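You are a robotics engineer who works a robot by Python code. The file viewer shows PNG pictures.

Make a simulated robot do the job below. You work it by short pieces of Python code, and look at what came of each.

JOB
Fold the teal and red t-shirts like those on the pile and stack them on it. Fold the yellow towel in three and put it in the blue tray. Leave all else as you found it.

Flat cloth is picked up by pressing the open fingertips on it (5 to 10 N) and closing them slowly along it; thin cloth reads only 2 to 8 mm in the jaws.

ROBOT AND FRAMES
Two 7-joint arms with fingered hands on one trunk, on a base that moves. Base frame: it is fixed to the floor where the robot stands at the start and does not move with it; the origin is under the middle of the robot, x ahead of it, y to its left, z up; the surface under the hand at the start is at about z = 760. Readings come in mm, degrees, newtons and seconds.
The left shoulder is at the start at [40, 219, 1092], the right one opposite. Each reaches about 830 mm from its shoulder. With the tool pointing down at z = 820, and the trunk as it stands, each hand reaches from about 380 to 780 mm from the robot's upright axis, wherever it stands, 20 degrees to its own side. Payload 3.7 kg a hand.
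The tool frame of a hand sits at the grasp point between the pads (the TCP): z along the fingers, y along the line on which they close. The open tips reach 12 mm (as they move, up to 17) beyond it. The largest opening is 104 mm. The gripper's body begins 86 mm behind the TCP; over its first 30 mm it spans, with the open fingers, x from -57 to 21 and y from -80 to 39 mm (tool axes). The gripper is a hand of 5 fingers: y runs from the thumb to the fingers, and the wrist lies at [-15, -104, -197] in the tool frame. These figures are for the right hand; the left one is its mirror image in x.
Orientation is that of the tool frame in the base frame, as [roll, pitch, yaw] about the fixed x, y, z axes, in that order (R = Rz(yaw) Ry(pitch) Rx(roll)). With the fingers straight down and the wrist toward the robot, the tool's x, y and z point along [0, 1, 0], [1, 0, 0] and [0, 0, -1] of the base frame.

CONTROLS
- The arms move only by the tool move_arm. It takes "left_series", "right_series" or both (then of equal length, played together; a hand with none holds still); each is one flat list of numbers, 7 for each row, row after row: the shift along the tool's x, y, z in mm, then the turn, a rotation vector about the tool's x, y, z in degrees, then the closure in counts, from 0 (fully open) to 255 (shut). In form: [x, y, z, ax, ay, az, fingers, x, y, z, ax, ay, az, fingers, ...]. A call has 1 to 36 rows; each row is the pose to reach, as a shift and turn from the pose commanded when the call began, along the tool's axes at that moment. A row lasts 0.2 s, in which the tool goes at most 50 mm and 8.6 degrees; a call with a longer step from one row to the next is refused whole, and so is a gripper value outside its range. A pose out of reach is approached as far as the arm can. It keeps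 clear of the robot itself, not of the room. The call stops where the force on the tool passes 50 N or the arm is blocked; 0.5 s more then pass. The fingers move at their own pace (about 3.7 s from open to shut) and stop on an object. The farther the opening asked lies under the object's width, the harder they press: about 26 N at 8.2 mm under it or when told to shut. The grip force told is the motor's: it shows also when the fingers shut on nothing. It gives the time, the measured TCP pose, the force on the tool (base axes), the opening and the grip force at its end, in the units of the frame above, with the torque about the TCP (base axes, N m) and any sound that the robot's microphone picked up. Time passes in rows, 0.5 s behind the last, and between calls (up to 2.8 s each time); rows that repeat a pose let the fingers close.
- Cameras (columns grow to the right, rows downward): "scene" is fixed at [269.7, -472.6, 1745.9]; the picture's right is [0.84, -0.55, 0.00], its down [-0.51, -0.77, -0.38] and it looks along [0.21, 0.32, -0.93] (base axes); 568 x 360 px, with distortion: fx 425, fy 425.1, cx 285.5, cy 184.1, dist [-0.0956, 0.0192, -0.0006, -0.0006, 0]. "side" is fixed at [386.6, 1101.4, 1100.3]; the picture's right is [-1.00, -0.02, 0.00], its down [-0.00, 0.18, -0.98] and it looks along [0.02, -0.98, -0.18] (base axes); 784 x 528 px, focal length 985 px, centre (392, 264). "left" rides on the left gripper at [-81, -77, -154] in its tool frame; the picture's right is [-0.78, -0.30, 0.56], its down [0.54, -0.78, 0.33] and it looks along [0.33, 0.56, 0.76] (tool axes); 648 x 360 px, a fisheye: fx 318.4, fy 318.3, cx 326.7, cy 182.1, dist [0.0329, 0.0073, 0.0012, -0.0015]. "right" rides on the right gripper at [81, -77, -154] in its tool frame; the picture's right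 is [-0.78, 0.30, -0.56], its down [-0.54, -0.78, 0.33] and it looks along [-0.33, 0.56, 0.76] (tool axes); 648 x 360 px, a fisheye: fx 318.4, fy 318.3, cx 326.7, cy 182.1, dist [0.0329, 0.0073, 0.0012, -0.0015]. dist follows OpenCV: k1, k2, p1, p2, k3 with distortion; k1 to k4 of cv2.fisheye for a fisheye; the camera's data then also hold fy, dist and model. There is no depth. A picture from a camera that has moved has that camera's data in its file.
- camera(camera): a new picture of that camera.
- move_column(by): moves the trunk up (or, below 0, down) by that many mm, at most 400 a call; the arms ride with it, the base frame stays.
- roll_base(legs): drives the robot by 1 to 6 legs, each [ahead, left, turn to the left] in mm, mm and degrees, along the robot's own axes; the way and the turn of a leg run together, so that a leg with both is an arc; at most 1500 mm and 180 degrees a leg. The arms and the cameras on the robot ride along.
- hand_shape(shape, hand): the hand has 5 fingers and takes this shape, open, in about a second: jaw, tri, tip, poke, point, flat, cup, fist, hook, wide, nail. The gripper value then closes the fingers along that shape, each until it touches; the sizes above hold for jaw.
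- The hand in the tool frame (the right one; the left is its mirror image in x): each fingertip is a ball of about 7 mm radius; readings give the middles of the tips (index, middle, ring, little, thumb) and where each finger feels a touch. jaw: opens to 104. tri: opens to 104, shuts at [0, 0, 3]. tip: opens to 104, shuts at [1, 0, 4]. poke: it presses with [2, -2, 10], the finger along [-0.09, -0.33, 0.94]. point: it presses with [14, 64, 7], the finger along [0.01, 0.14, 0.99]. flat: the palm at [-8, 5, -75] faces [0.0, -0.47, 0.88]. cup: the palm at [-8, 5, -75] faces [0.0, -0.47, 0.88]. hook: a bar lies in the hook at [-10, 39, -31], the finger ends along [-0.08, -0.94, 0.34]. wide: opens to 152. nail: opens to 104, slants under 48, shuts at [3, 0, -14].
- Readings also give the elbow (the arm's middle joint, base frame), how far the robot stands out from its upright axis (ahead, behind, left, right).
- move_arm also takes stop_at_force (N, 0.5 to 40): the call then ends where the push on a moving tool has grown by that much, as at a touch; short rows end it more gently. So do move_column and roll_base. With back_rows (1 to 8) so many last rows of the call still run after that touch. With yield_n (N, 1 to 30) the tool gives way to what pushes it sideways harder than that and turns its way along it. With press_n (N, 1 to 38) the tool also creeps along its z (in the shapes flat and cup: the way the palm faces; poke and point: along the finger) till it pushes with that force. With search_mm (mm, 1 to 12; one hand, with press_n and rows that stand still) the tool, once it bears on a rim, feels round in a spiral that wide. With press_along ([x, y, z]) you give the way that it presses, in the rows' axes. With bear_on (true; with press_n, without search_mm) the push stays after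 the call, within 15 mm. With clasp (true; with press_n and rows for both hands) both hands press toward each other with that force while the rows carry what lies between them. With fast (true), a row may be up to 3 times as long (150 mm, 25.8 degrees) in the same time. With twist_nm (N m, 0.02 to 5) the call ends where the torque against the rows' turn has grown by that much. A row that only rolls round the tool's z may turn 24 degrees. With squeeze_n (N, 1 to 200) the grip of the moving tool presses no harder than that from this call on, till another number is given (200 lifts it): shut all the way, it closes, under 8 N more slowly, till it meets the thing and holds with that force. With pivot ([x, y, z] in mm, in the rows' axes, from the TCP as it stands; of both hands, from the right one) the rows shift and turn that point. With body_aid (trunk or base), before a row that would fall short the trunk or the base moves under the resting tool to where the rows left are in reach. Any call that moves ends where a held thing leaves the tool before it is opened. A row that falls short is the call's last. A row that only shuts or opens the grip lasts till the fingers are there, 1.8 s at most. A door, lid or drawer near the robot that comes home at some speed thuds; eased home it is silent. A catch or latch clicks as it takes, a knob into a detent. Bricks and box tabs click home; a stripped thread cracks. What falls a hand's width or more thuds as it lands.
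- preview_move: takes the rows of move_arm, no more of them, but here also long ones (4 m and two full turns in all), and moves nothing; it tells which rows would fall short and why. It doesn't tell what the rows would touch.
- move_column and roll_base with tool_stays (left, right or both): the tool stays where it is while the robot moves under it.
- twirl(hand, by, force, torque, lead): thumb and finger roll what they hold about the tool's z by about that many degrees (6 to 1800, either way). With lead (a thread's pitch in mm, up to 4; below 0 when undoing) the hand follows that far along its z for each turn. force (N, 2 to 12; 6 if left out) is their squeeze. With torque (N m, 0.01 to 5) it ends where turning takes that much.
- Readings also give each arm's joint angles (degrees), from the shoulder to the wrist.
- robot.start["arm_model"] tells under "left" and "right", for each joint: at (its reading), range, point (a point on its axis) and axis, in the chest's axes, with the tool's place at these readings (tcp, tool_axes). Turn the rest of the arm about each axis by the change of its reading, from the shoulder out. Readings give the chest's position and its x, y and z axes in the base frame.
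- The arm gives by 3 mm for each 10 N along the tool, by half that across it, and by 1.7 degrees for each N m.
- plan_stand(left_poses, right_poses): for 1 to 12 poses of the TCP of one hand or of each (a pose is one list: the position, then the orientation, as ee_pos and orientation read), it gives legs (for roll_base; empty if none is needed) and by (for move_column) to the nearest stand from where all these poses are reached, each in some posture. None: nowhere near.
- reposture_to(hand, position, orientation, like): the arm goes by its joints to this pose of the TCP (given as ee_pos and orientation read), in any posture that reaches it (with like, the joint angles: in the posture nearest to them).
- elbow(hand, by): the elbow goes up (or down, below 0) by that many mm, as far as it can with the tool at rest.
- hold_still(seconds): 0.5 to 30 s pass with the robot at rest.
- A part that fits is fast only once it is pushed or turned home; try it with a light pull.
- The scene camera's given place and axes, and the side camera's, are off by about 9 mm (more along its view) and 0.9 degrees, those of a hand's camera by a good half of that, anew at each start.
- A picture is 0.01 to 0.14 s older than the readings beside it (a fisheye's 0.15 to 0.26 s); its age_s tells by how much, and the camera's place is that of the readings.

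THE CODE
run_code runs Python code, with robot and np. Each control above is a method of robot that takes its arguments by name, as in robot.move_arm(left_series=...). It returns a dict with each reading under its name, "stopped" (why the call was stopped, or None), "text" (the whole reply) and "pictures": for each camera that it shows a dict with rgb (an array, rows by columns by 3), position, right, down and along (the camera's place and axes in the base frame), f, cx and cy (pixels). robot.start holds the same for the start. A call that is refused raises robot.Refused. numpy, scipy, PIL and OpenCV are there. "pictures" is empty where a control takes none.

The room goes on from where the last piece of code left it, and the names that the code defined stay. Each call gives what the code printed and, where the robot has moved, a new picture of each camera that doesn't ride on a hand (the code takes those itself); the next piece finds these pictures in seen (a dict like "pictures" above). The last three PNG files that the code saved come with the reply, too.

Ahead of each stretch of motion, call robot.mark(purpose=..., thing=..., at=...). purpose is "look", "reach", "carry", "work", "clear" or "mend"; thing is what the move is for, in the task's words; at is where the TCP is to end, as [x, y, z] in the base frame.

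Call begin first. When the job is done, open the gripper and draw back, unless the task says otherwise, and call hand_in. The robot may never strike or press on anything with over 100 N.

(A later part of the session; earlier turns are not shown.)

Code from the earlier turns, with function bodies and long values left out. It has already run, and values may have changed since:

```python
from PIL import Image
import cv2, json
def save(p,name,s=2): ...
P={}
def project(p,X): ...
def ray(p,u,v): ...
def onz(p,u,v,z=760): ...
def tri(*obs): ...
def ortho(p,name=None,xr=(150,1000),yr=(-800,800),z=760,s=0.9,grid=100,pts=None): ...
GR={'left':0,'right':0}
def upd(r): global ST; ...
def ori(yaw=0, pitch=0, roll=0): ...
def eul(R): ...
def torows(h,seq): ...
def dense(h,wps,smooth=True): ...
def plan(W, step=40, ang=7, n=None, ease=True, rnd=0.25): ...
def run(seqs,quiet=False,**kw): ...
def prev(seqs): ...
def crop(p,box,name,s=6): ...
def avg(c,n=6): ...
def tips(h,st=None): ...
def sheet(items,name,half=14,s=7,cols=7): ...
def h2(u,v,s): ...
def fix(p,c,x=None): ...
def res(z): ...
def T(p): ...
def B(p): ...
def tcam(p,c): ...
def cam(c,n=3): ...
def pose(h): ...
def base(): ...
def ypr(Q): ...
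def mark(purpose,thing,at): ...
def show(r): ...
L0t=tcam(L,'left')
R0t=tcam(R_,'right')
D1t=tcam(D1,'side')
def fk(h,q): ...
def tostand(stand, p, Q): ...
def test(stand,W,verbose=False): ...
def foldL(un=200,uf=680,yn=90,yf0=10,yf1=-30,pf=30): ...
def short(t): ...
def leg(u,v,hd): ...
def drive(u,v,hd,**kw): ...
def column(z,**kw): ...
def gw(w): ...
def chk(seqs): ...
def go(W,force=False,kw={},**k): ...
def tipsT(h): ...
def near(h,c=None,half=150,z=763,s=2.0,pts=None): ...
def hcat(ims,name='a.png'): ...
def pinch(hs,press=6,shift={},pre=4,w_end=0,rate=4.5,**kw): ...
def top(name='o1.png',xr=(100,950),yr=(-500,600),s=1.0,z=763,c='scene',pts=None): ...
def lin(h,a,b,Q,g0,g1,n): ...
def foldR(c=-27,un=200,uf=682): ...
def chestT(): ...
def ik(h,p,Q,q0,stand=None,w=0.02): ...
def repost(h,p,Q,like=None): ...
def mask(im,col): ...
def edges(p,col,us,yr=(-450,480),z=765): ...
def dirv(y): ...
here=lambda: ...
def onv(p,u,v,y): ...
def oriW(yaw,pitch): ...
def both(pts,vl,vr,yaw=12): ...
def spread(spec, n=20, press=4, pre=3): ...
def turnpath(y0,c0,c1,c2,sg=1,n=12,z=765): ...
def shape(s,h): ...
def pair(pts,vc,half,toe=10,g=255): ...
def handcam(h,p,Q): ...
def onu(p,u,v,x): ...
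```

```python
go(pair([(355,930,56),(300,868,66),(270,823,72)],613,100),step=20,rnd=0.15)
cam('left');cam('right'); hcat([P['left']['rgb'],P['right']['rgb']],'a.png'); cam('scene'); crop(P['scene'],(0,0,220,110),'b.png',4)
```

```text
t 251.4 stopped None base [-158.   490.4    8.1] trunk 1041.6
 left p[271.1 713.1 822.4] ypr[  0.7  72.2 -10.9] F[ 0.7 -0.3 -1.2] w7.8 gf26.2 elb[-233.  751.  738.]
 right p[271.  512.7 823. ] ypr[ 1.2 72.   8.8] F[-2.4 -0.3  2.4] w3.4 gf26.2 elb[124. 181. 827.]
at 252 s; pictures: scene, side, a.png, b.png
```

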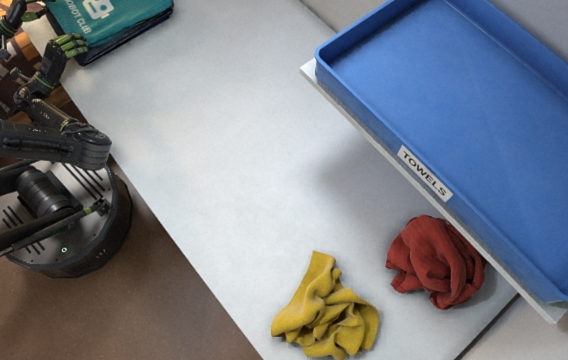

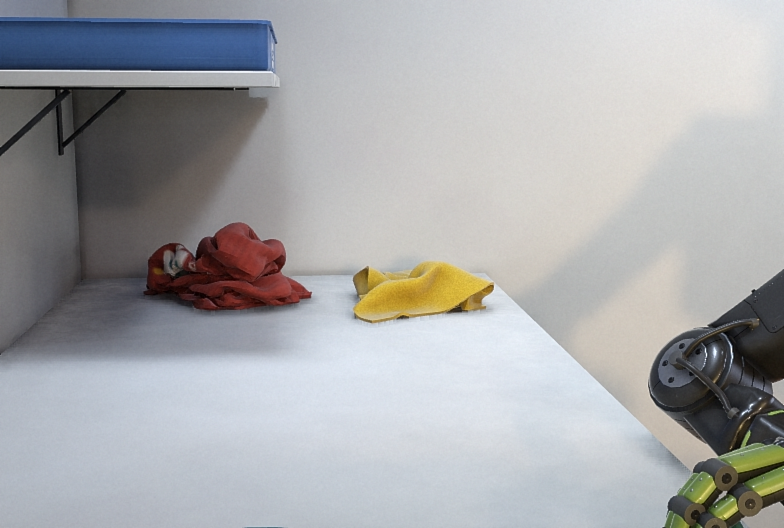

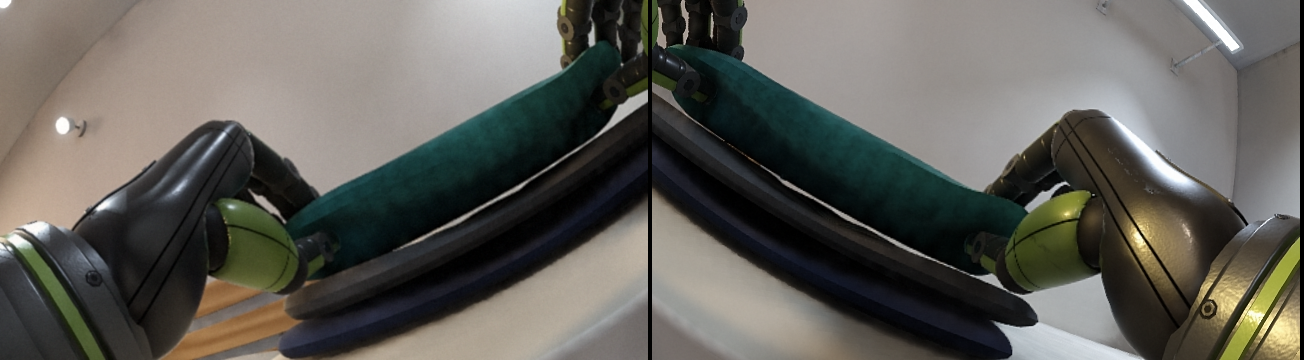

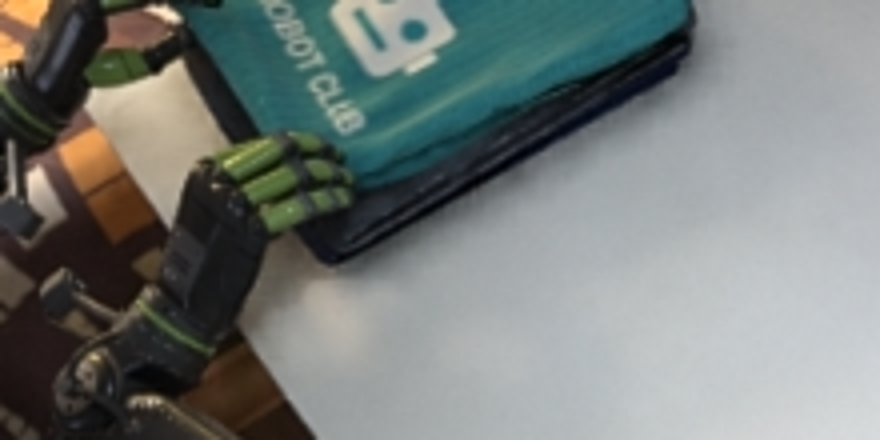

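```python
mark('clear','teal t-shirt',(190,713,835))
g=gw(36)
sq={h:lin(h,pose(h)[0],(266,v,820),Q,255,255,1)+lin(h,(266,v,820),(262,v,833),Q,232,g,6) for h,v,Q in [('left',713,ori(0,72,-10)),('right',513,ori(0,72,10))]}
if chk(sq): run(sq,quiet=True)
drive(-250,485,6)
cam('left');cam('right'); hcat([P['left']['rgb'],P['right']['rgb']],'a.png'); cam('scene'); crop(P['scene'],(0,0,220,110),'b.png',4)
```

```text
t 255.2 stopped None base [-244.6  489.4    6.2] trunk 1041.5
 left p[178.1 692.4 833.9] ypr[-2.2 72.2 -9.8] F[ 0.5 -0.2 -0.9] w36.4 gf0.1 elb[-323.  760.  741.]
 right p[170.8 492.5 834.3] ypr[-2.8 72.1 10.8] F[-2.5 -0.6  2.7] w35.9 gf0.1 elb[ 16. 165. 821.]
at 255 s; pictures: scene, side, a.png, b.png
```

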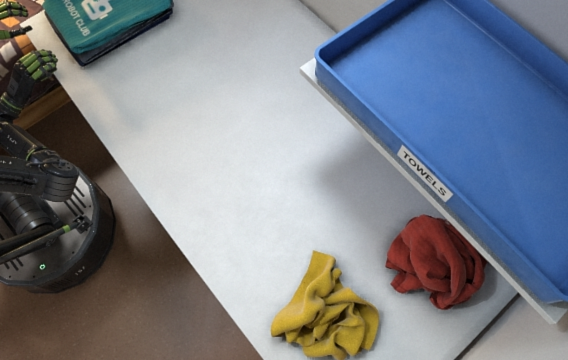

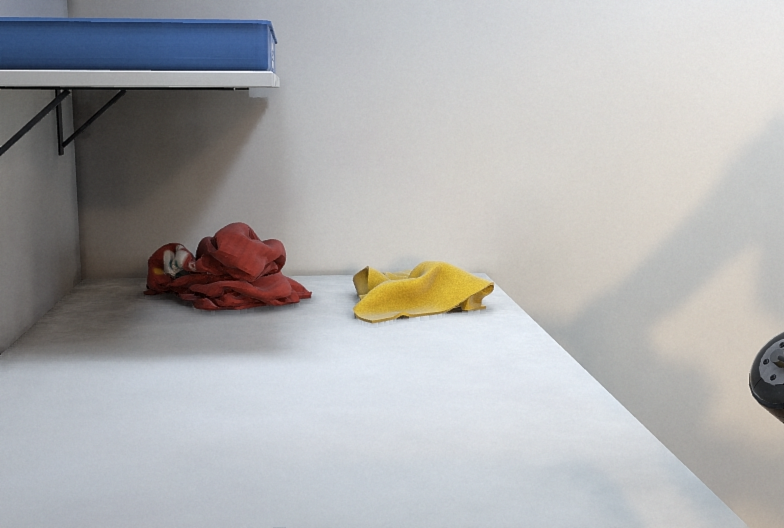

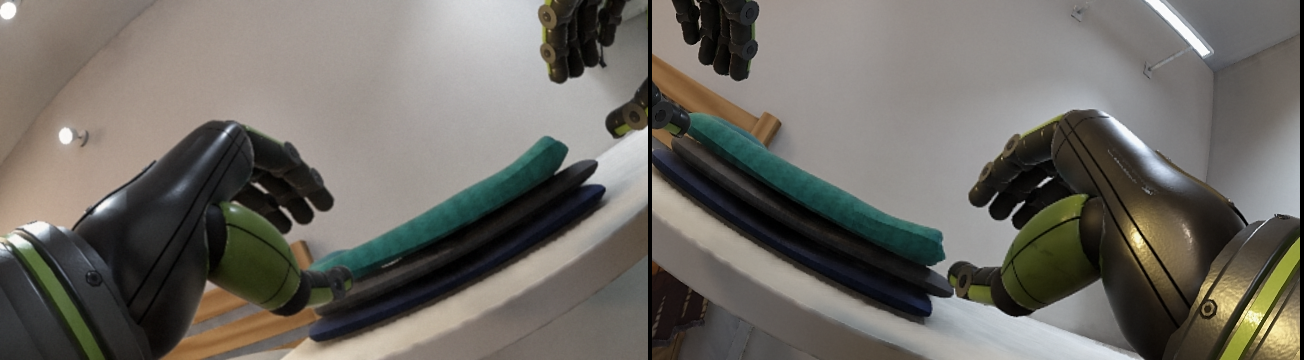

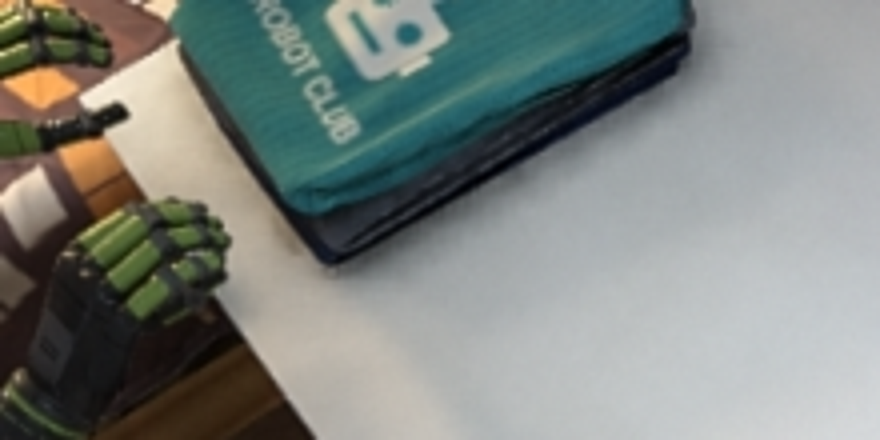

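```python
go({'left':[((200,720,930),ori(0,50,-5),100),((300,740,1030),ori(0,8),60)],'right':[((200,470,930),ori(0,50,5),100),((330,420,1030),ori(10,8),60)]},step=40,ang=8)
cam('left');cam('right')
hcat([ortho(P['left'],None,xr=(200,700),yr=(400,850),z=820,s=1.2),ortho(P['right'],None,xr=(200,700),yr=(400,850),z=820,s=1.2)],'b.png')
```

```text
t 258.2 stopped None base [-244.8  489.5    6.2] trunk 1042.3
 left p[ 301.8  739.9 1028.7] ypr[0.  7.7 0. ] F[ 0.3  0.5 -0.8] w80.6 gf0.0 elb[ 21. 893. 999.]
 right p[ 331.6  419.5 1027.9] ypr[10.1  8.1  0.1] F[-0.5 -0.1 -0.1] w79.0 gf0.1 elb[119. 199. 995.]
at 258 s; pictures: scene, side, b.png
```

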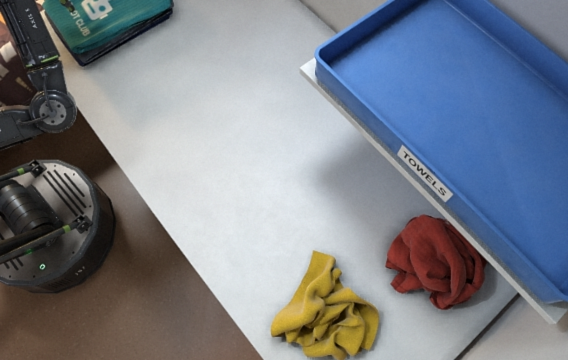

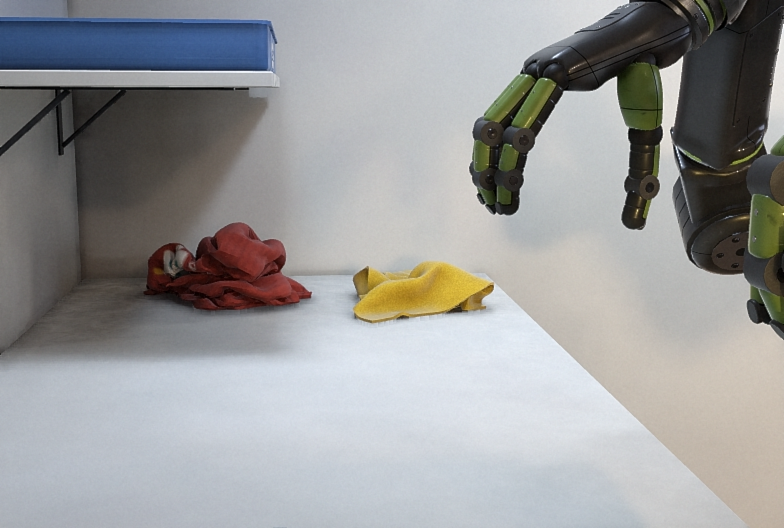

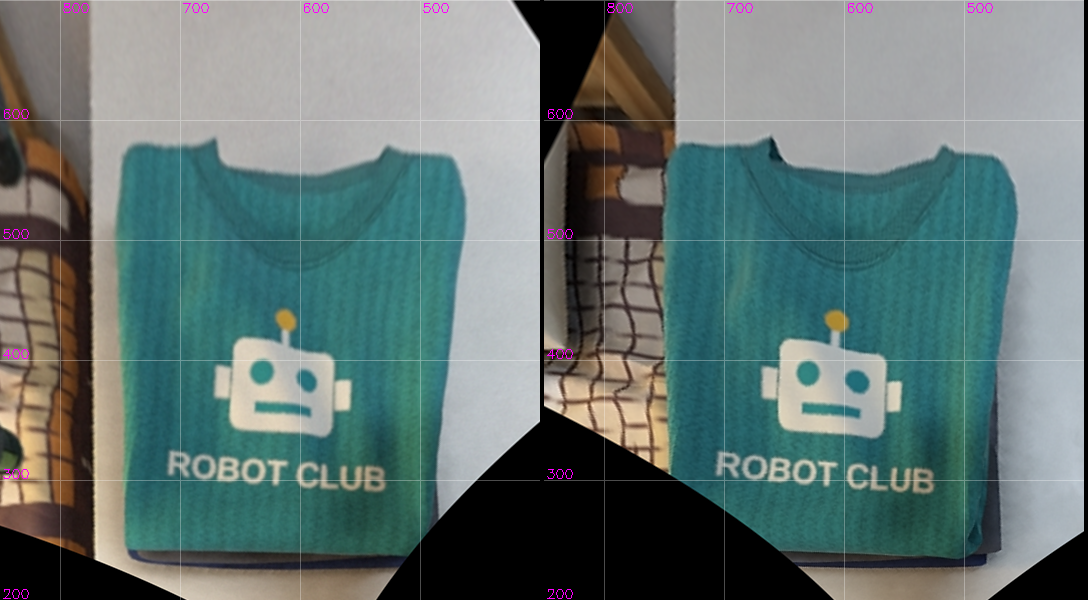

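```python
print('corner',onu(D1t,77,220,892),onu(R0t,790/2,143/2,892),onu(R0t,975/2,5/2,892))
S2=cam('scene',6); D2=cam('side',6)
def gam(p,g=0.7):
    q=dict(p); q['rgb']=(255*(p['rgb']/255.)**g).astype(np.uint8); return q
def cr(p,box,s): return np.array(Image.fromarray(p['rgb']).crop(box).resize((int((box[2]-box[0])*s),int((box[3]-box[1])*s)),Image.BICUBIC))
hcat([cr(gam(S2),(375,200,500,320),4),cr(gam(R0t),(235,20,390,175),3.2),cr(gam(D2),(135,210,325,320),3)],'a.png')
for uv in [(570/2,320/2),(545/2,312/2),(505/2,265/2)]: print(onz(R0t,*uv,775))
print(tri((S2,1060/2.5,540/2.5),(D2,240,225)))
```

```text
corner [ 892.  -688.2  875.3] [ 892. -749.  761.] [ 892.  -749.9 1042.2]
[ 492.9 -556.2  775. ]
[ 488.5 -536.6  775. ]
[ 507.  -496.6  775. ]
(array([ 604. , -472.5,  896. ]), [5.2, 5.2])
at 258 s; pictures: a.png
```

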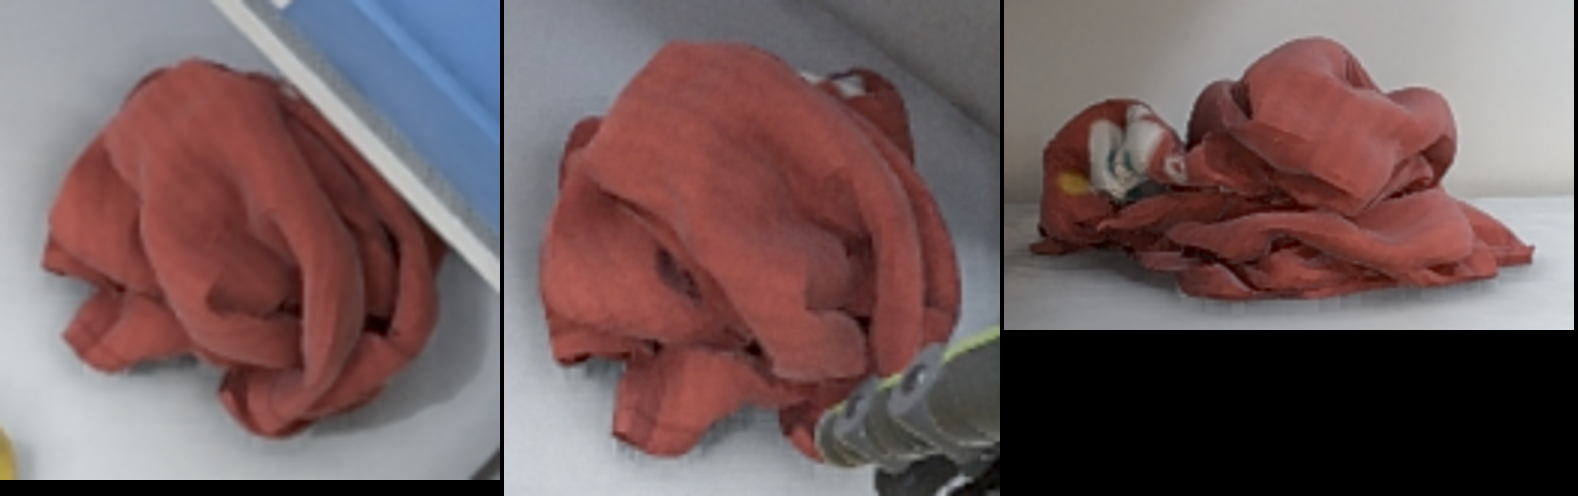

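```python
mark('reach','red t-shirt',(490,-440,930))
drive(-130,-150,-10)
go({'right':[((480,-440,930),ori(-12,22),40)],'left':[((330,60,1000),ori(-25,10),100)]},step=35)
R1=cam('right',6); save(gam(R1),'a.png',2.2)
```

```text
t 262.3 stopped None base [-133.8 -154.9  -10.5] trunk 1042.5
 left p[ 464.4  -68.4 1028.7] ypr[-16.4   7.8   0. ] F[-0.3  0.3 -0.3] w80.6 gf0.0 elb[239. 157. 999.]
 right p[ 401.6 -384.5 1028.4] ypr[-6.4  7.9 -0. ] F[-0.7  0.2  0.1] w79.0 gf0.1 elb[ 137. -535.  995.]
t 264.9 stopped None base [-133.8 -155.   -10.5] trunk 1042.1
 left p[329.1  60.7 999.6] ypr[-24.9   9.9   0.2] F[-0.1 -0.2 -0.8] w64.7 gf0.1 elb[103. 319. 980.]
 right p[ 479.8 -438.9  930.6] ypr[-12.1  22.   -0.1] F[-1.2  0.   0.6] w87.4 gf0.0 elb[  99. -555.  922.]
at 265 s; pictures: scene, side, a.png
```

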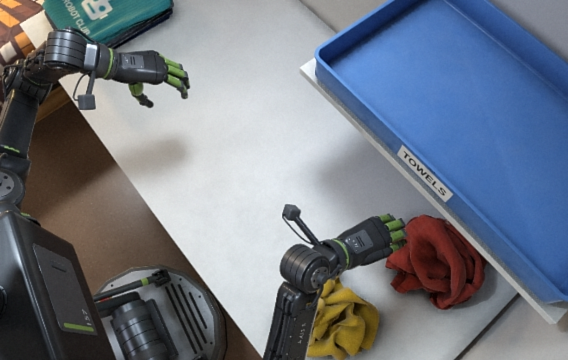

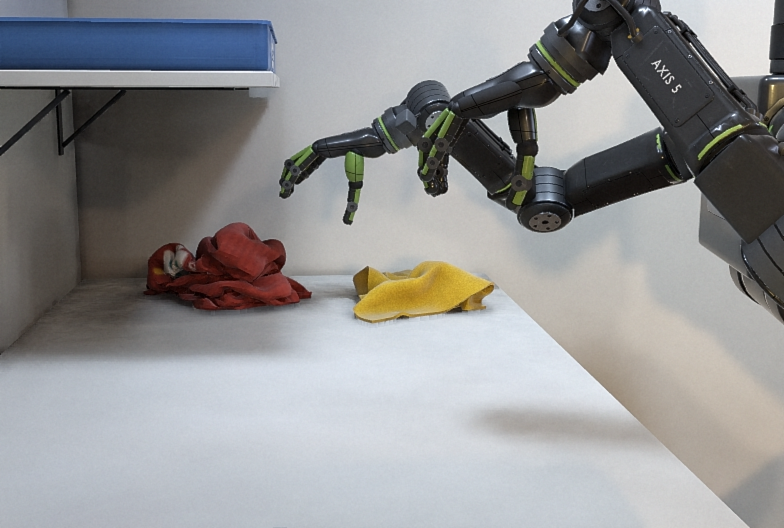

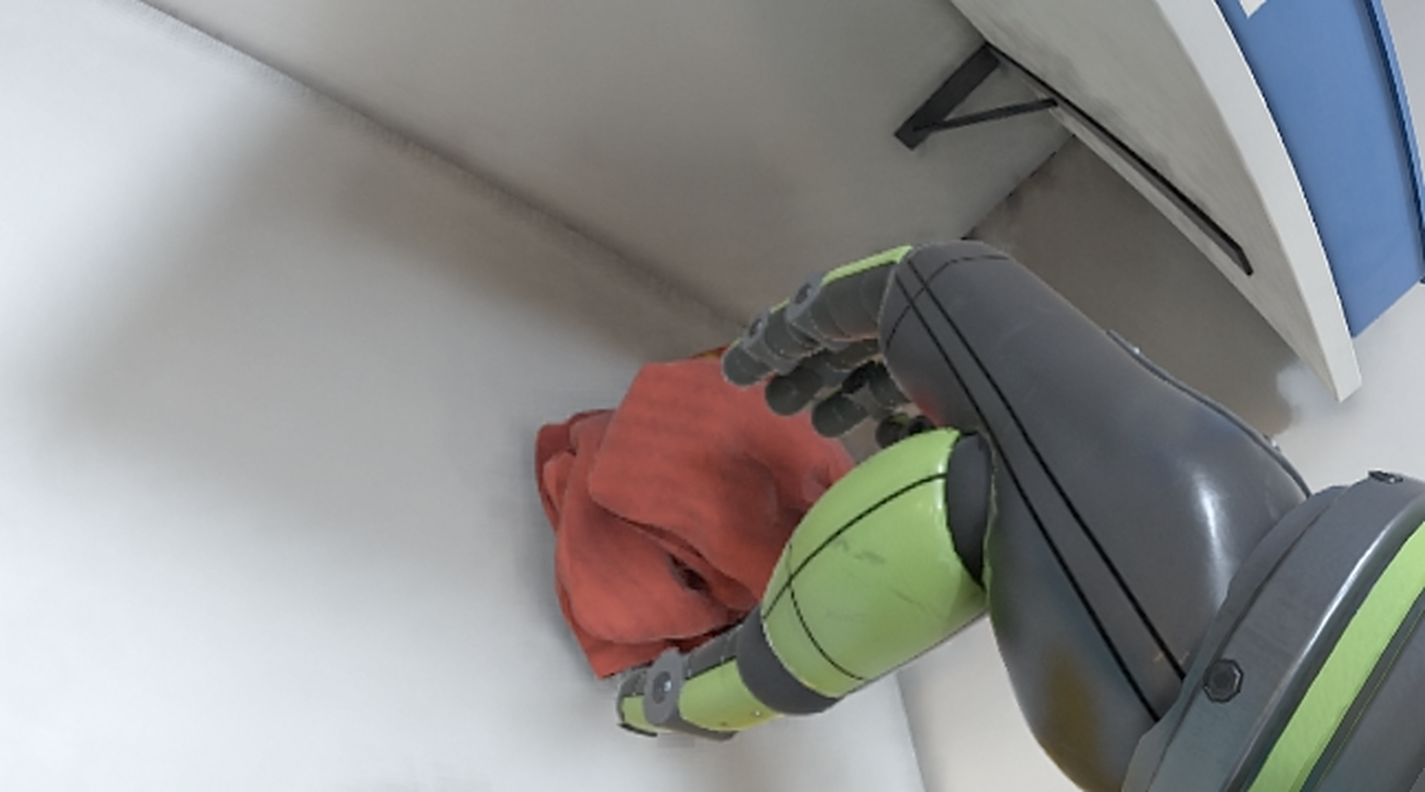

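```python
def enh(im,lo=1,hi=99):
    g=im[...,0].astype(float); m=mask(im,'red')
    a,b=np.percentile(g[m],[lo,hi]) if m.sum()>50 else (0,255)
    g=np.clip((g-a)/(b-a),0,1); g=g+1.0*(g-cv2.GaussianBlur(g,(0,0),8))
    o=im.copy(); v=(np.clip(g,0,1)*255).astype(np.uint8); o[m]=np.stack([v,v*0.8,v*0.8],-1)[m].astype(np.uint8); return o
hcat([enh(cr(R1,(235,150,395,315),4.5)),enh(cr(D2,(180,210,320,320),5.5))],'a.png')
print(tri((R1,592/2.2,495/2.2),(D2,135+(1350-1004)/3,210+212/3),(R0t,235+(578-504)/3.2,20+170/3.2),(L0t,1116/2,112/2)))
print(tri((R1,645/2.2,364/2.2),(D2,135+(1315-1004)/3,210+42/3),(R0t,235+(672-504)/3.2,20+44/3.2)))
```

```text
(array([ 582.1, -466.3,  808. ]), [4.0, 3.0, 4.8, 2.9])
(array([ 597.4, -457.8,  888.7]), [8.7, 9.1, 7.0])
at 265 s; pictures: a.png
```

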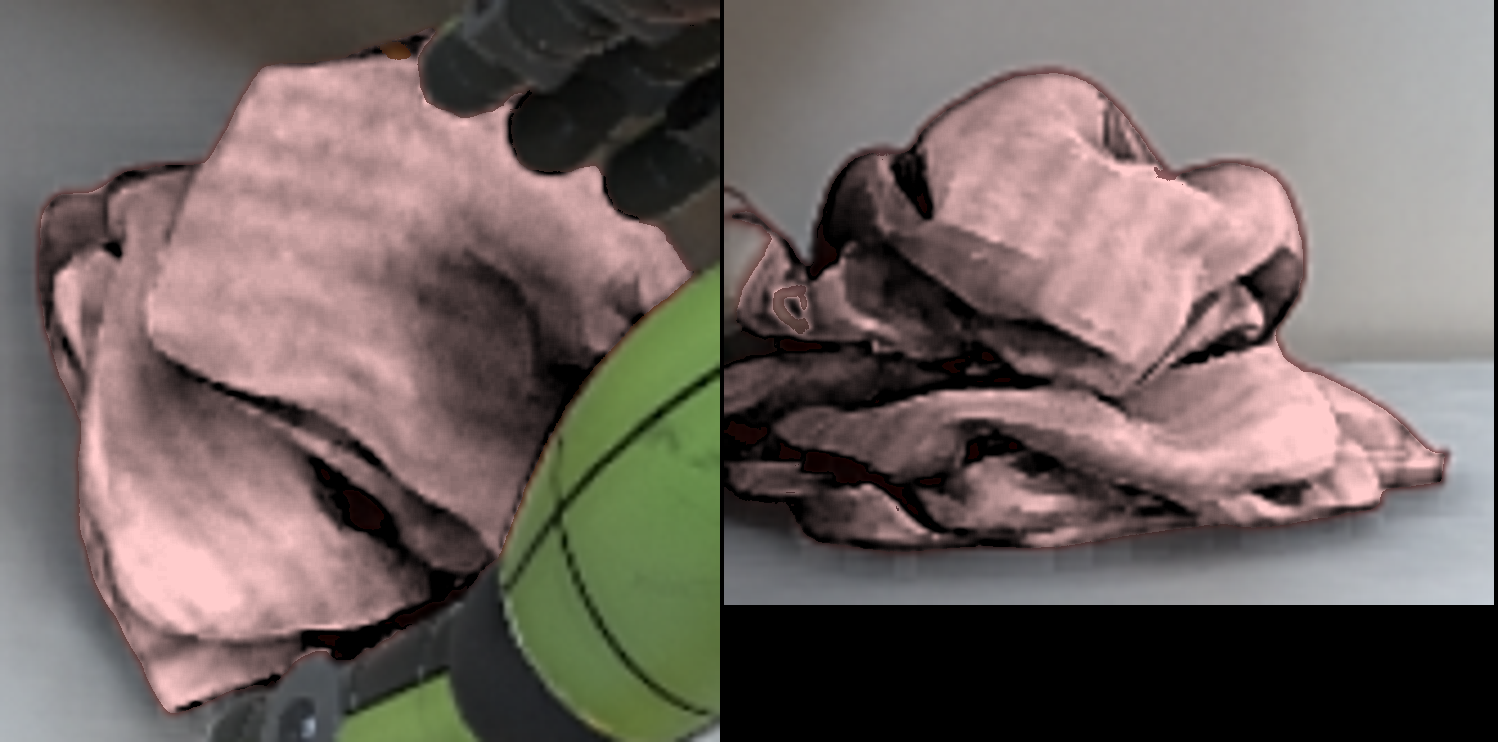

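```python
mark('reach','red t-shirt, top corner',(597,-476,818))
Q=ori(-12,10,-8)
go({'right':[((570,-452,895),ori(-12,14,-6),gw(66)),((594,-468,860),Q,gw(64))]},step=25)
print(tipsT('right'))
R2=cam('right',4); hcat([enh(cr(R2,(150,100,420,360),3)),cr(gam(cam('side')),(130,130,350,330),3.5)],'a.png')
```

```text
t 267.6 stopped None base [-133.8 -155.   -10.5] trunk 1042.1
 left p[329.2  60.8 999.7] ypr[-24.9   9.9   0.2] F[ 0.1  0.1 -0.7] w64.7 gf0.0 elb[103. 319. 980.]
 right p[ 594.3 -468.6  860.4] ypr[-12.1   9.9  -7.9] F[-0.7  0.1  0.3] w67.3 gf0.1 elb[ 171. -448.  998.]
[[ 633.4 -472.   863.3]
 [ 630.6 -488.6  864.5]
 [ 625.7 -503.9  871.7]
 [ 622.7 -516.5  884.9]
 [ 556.3 -460.8  850.3]]
at 268 s; pictures: scene, side, a.png
```

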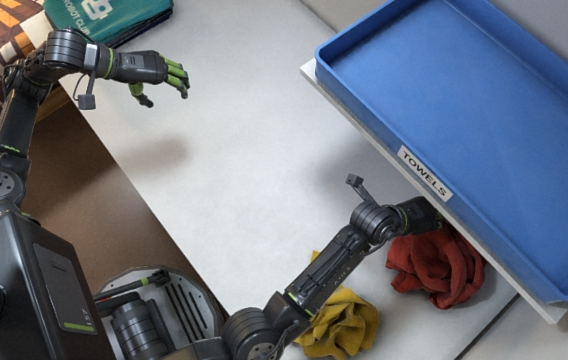

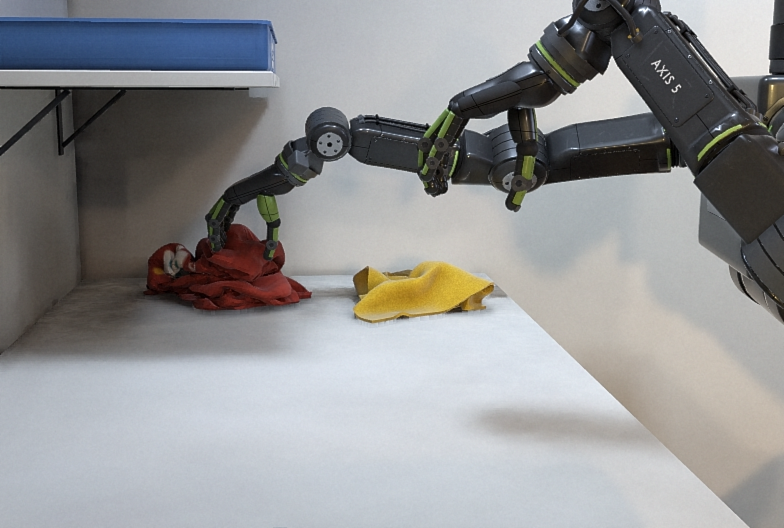

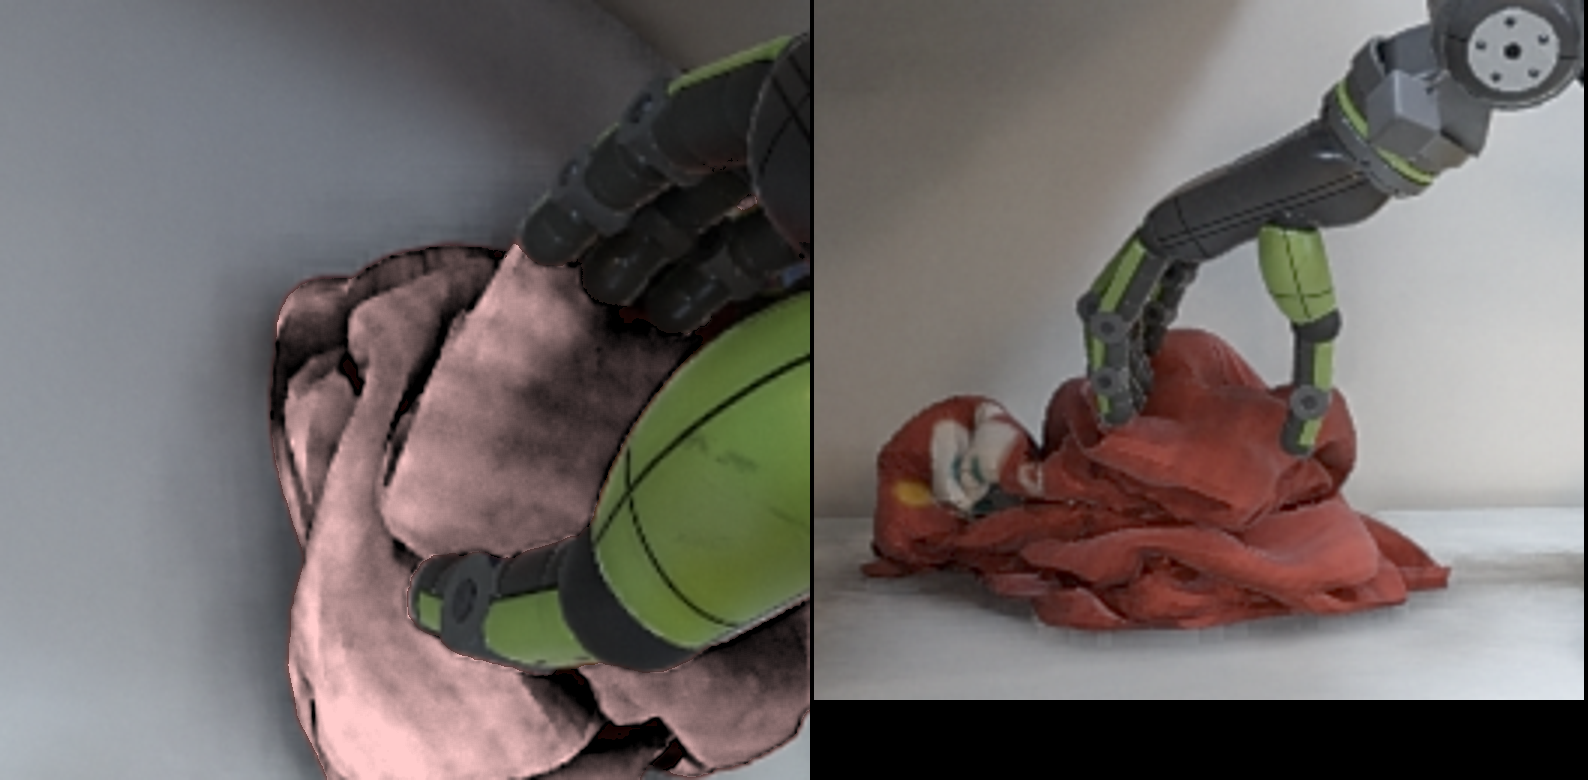

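```python
pr,Qr=pose('right'); Q=ori(-12,6,-8); g=GR['right']
sq={'right':lin('right',pr,(595,-478,814),Q,g,g,4)+lin('right',(595,-478,814),(595,-478,814),Q,g,255,12)+[((595,-478,814),Q,255)]*3}
run(sq)
R2=cam('right',4); hcat([enh(cr(R2,(150,100,420,360),2.5)),cr(gam(cam('side')),(130,130,350,330),3)],'a.png')
```

```text
t 268.7 stopped None base [-133.8 -155.   -10.5] trunk 1041.9
 left p[329.2  61.1 999.5] ypr[-24.9   9.9   0.2] F[ 0.1  0.4 -0.9] w64.7 gf0.0 elb[103. 319. 980.]
 right p[ 593.3 -474.8  825.5] ypr[-11.8   6.2  -7.9] F[-0.4  0.2  0.5] w67.3 gf0.1 elb[ 181. -400. 1038.]
  >> right hand out of reach, approached as far as the arm can: row 4 (row 4: joint 4 at its end (1 is at the shoulder); short by 12.0 mm and 0.0 degrees)
at 269 s; pictures: scene, side, a.png
```

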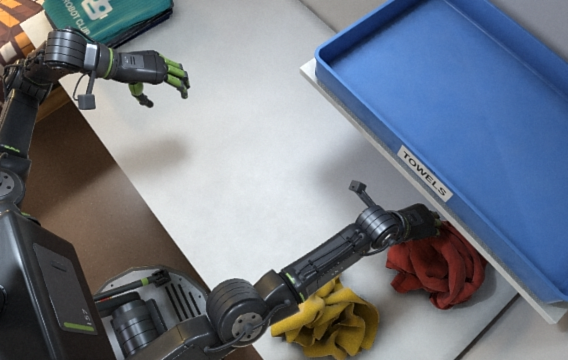

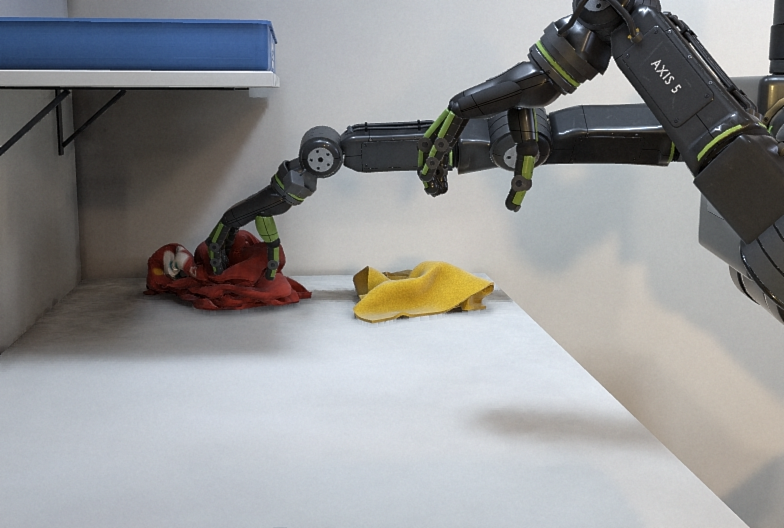

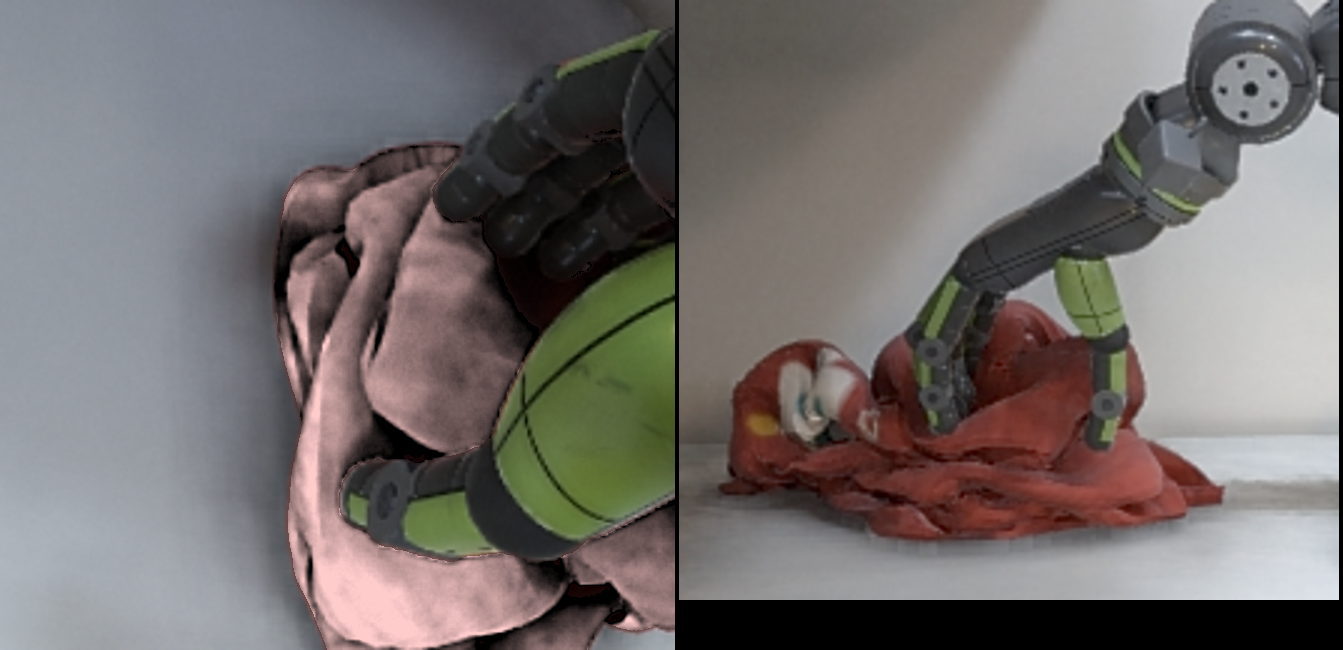

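```python
GR['right']=g
pr,Qr=pose('right'); Q=ori(-12,13,-8); tp=(590,-478,815)
sq={'right':lin('right',pr,tp,Q,g,g+13,1)+lin('right',tp,tp,Q,g+13,255,11)+[(tp,Q,255)]*3}
if chk(sq): run(sq)
R2=cam('right',4); hcat([enh(cr(R2,(150,100,420,360),2)),cr(gam(cam('side')),(130,130,350,330),2.6)],'a.png')
```

```text
t 273.7 stopped None base [-133.8 -155.   -10.5] trunk 1043.0
 left p[329.3  60.9 999.6] ypr[-24.9   9.9   0.2] F[ 0.2  0.1 -0.3] w64.7 gf0.2 elb[102. 319. 980.]
 right p[ 588.7 -478.3  814.3] ypr[-11.9  13.1  -8.4] F[-0.3 -0.2  0.7] w10.1 gf26.1 elb[ 157. -475.  966.]
at 277 s; pictures: scene, side, a.png
```

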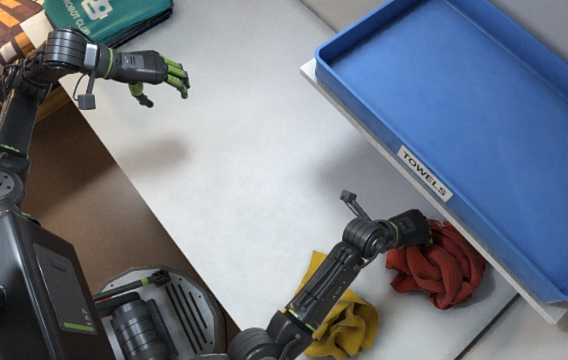

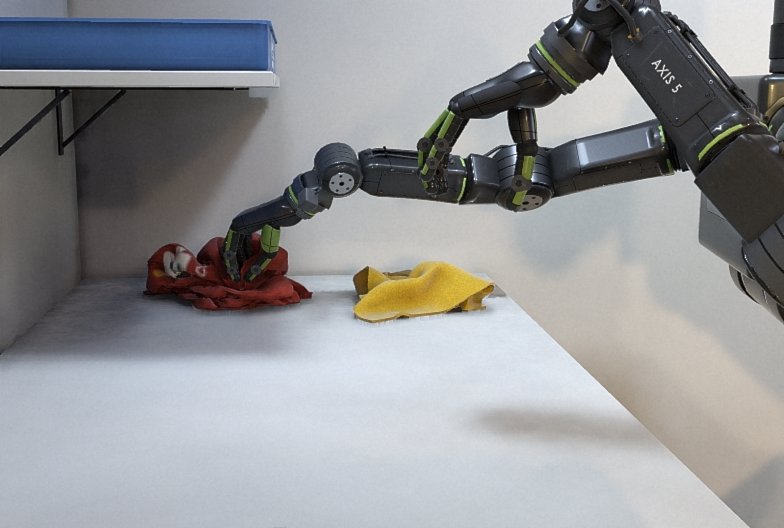

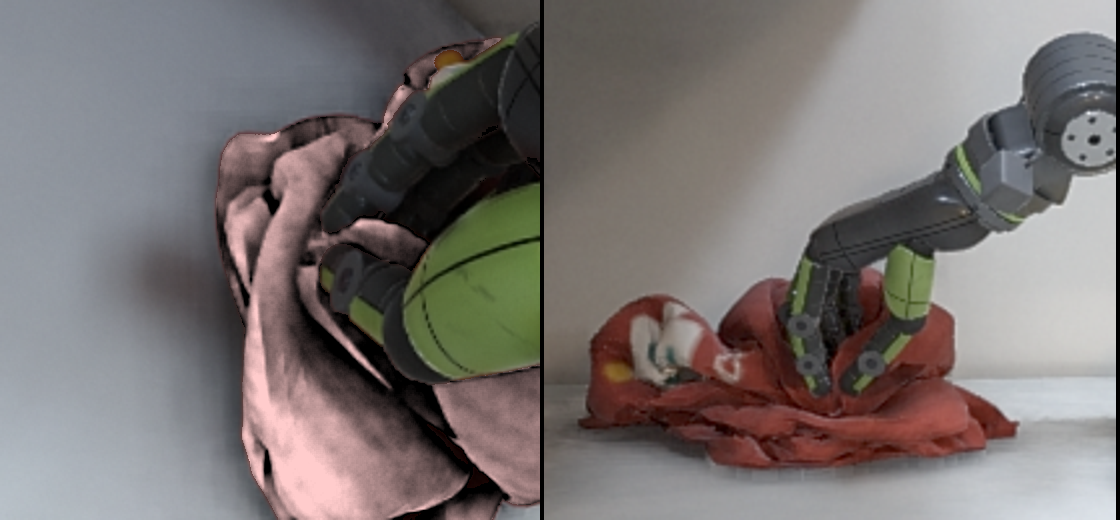

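```python
mark('carry','red t-shirt, to the middle of the table',(520,130,950))
go({'right':[((585,-440,890),ori(-8,24,-4)),((570,-250,945),ori(10,32,0))]},step=35)
drive(-150,110,0)
top(s=0.7,yr=(-750,600))
```

```text
t 280.3 stopped None base [-133.8 -155.   -10.5] trunk 1041.7
 left p[329.3  60.8 999.7] ypr[-24.9   9.9   0.2] F[-0.3  0.4 -0.4] w64.7 gf0.0 elb[103. 319. 980.]
 right p[ 569.7 -249.6  946.9] ypr[10.  32.3  0.4] F[-1.3 -0.2  0.1] w8.6 gf26.3 elb[ 158. -464.  958.]
t 283.2 stopped None base [-154.8  110.2    0. ] trunk 1041.8
 left p[ 265.9  405.4 1000. ] ypr[-14.6   9.9   0. ] F[ 0.2  0.1 -0.6] w64.7 gf0.0 elb[ -3. 620. 980.]
 right p[558.7 142.3 946.5] ypr[20.2 32.2  0.4] F[-1.2 -0.4  0.2] w8.6 gf25.9 elb[ 192. -141.  957.]
at 283 s; pictures: scene, side, o1.png
```

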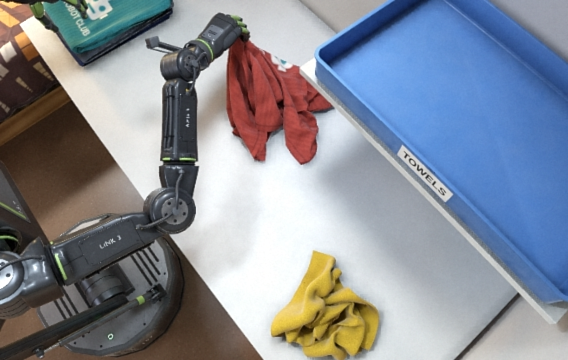

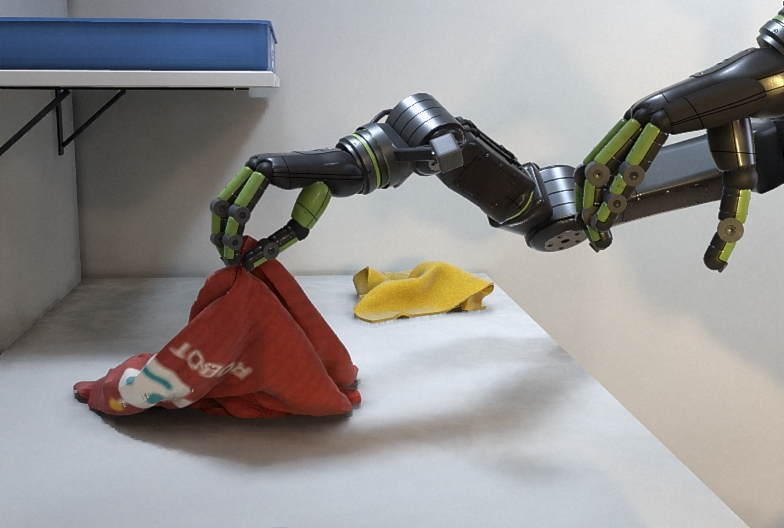

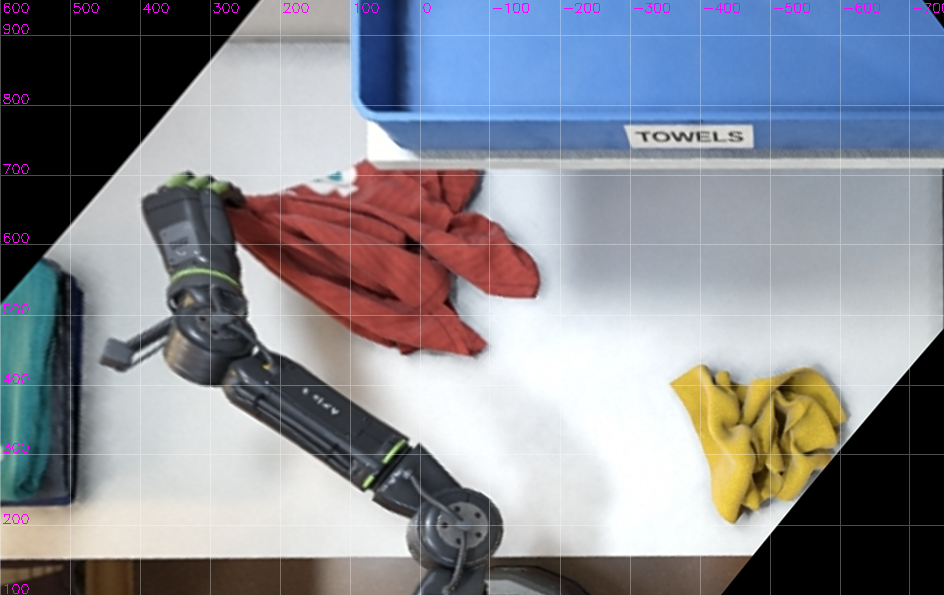

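```python
S2=cam('scene',8); D2=cam('side',6); R2=cam('right',6)
hcat([cr(gam(S2),(215,25,345,175),5),cr(gam(D2),(65,225,375,430),2.9)],'a.png'); save(gam(R2),'b.png',1.6)
```

```text
at 283 s; pictures: a.png, b.png
```

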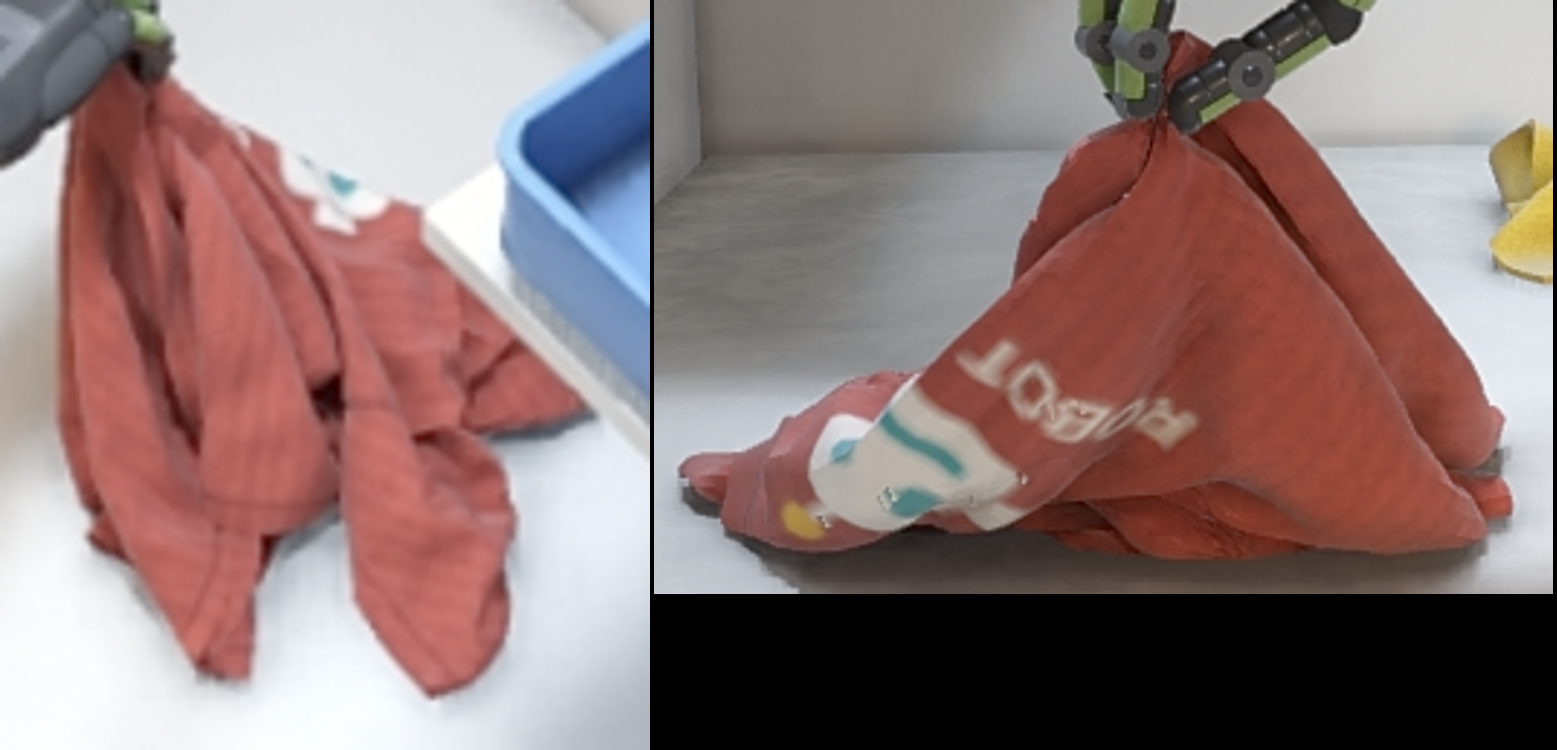

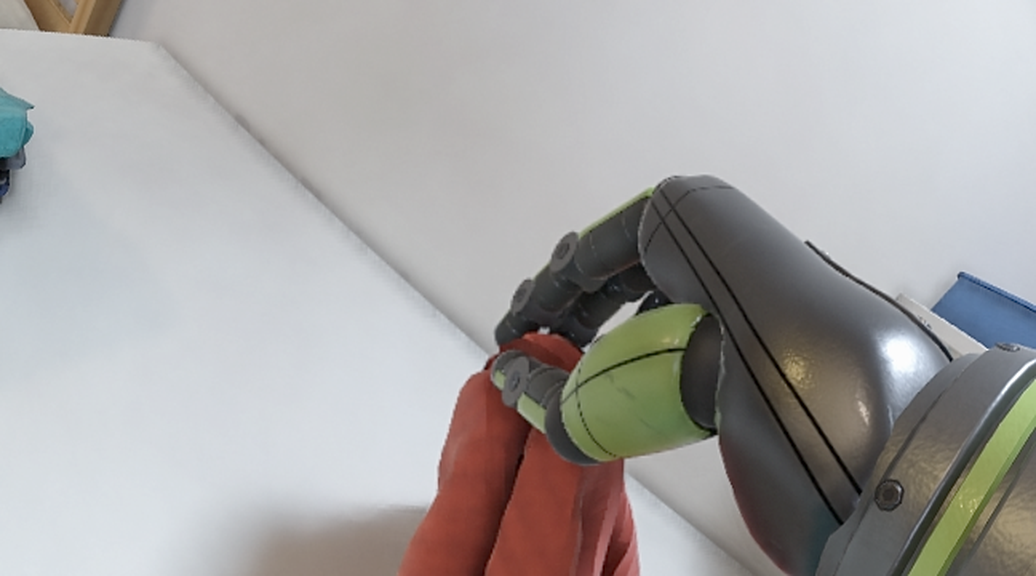

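```python
mark('work','red t-shirt, let it hang out',(430,60,1310))
go({'right':[((510,110,1100),ori(22,38)),((430,60,1310),ori(25,45))],'left':[((255,380,1000),ori(-25,25),90),((240,330,1010),ori(-35,45),80)]},step=35)
S2=cam('scene',6); D2=cam('side',6); L2=cam('left',6)
hcat([cr(gam(D2),(220,0,560,440),2),cr(gam(L2),(200,0,648,360),2)],'a.png')
```

```text
t 286.4 stopped None base [-154.8  110.2   -0.1] trunk 1041.2
 left p[ 239.6  330.4 1009.8] ypr[-34.5  45.   -0.3] F[ 0.2  0.4 -0.7] w72.8 gf0.0 elb[-66. 569. 840.]
 right p[ 428.9   60.7 1309.8] ypr[24.9 44.8  0.1] F[-1.7 -0.2 -0.4] w8.3 gf26.0 elb[ 181. -193. 1131.]
at 289 s; pictures: scene, side, a.png
```

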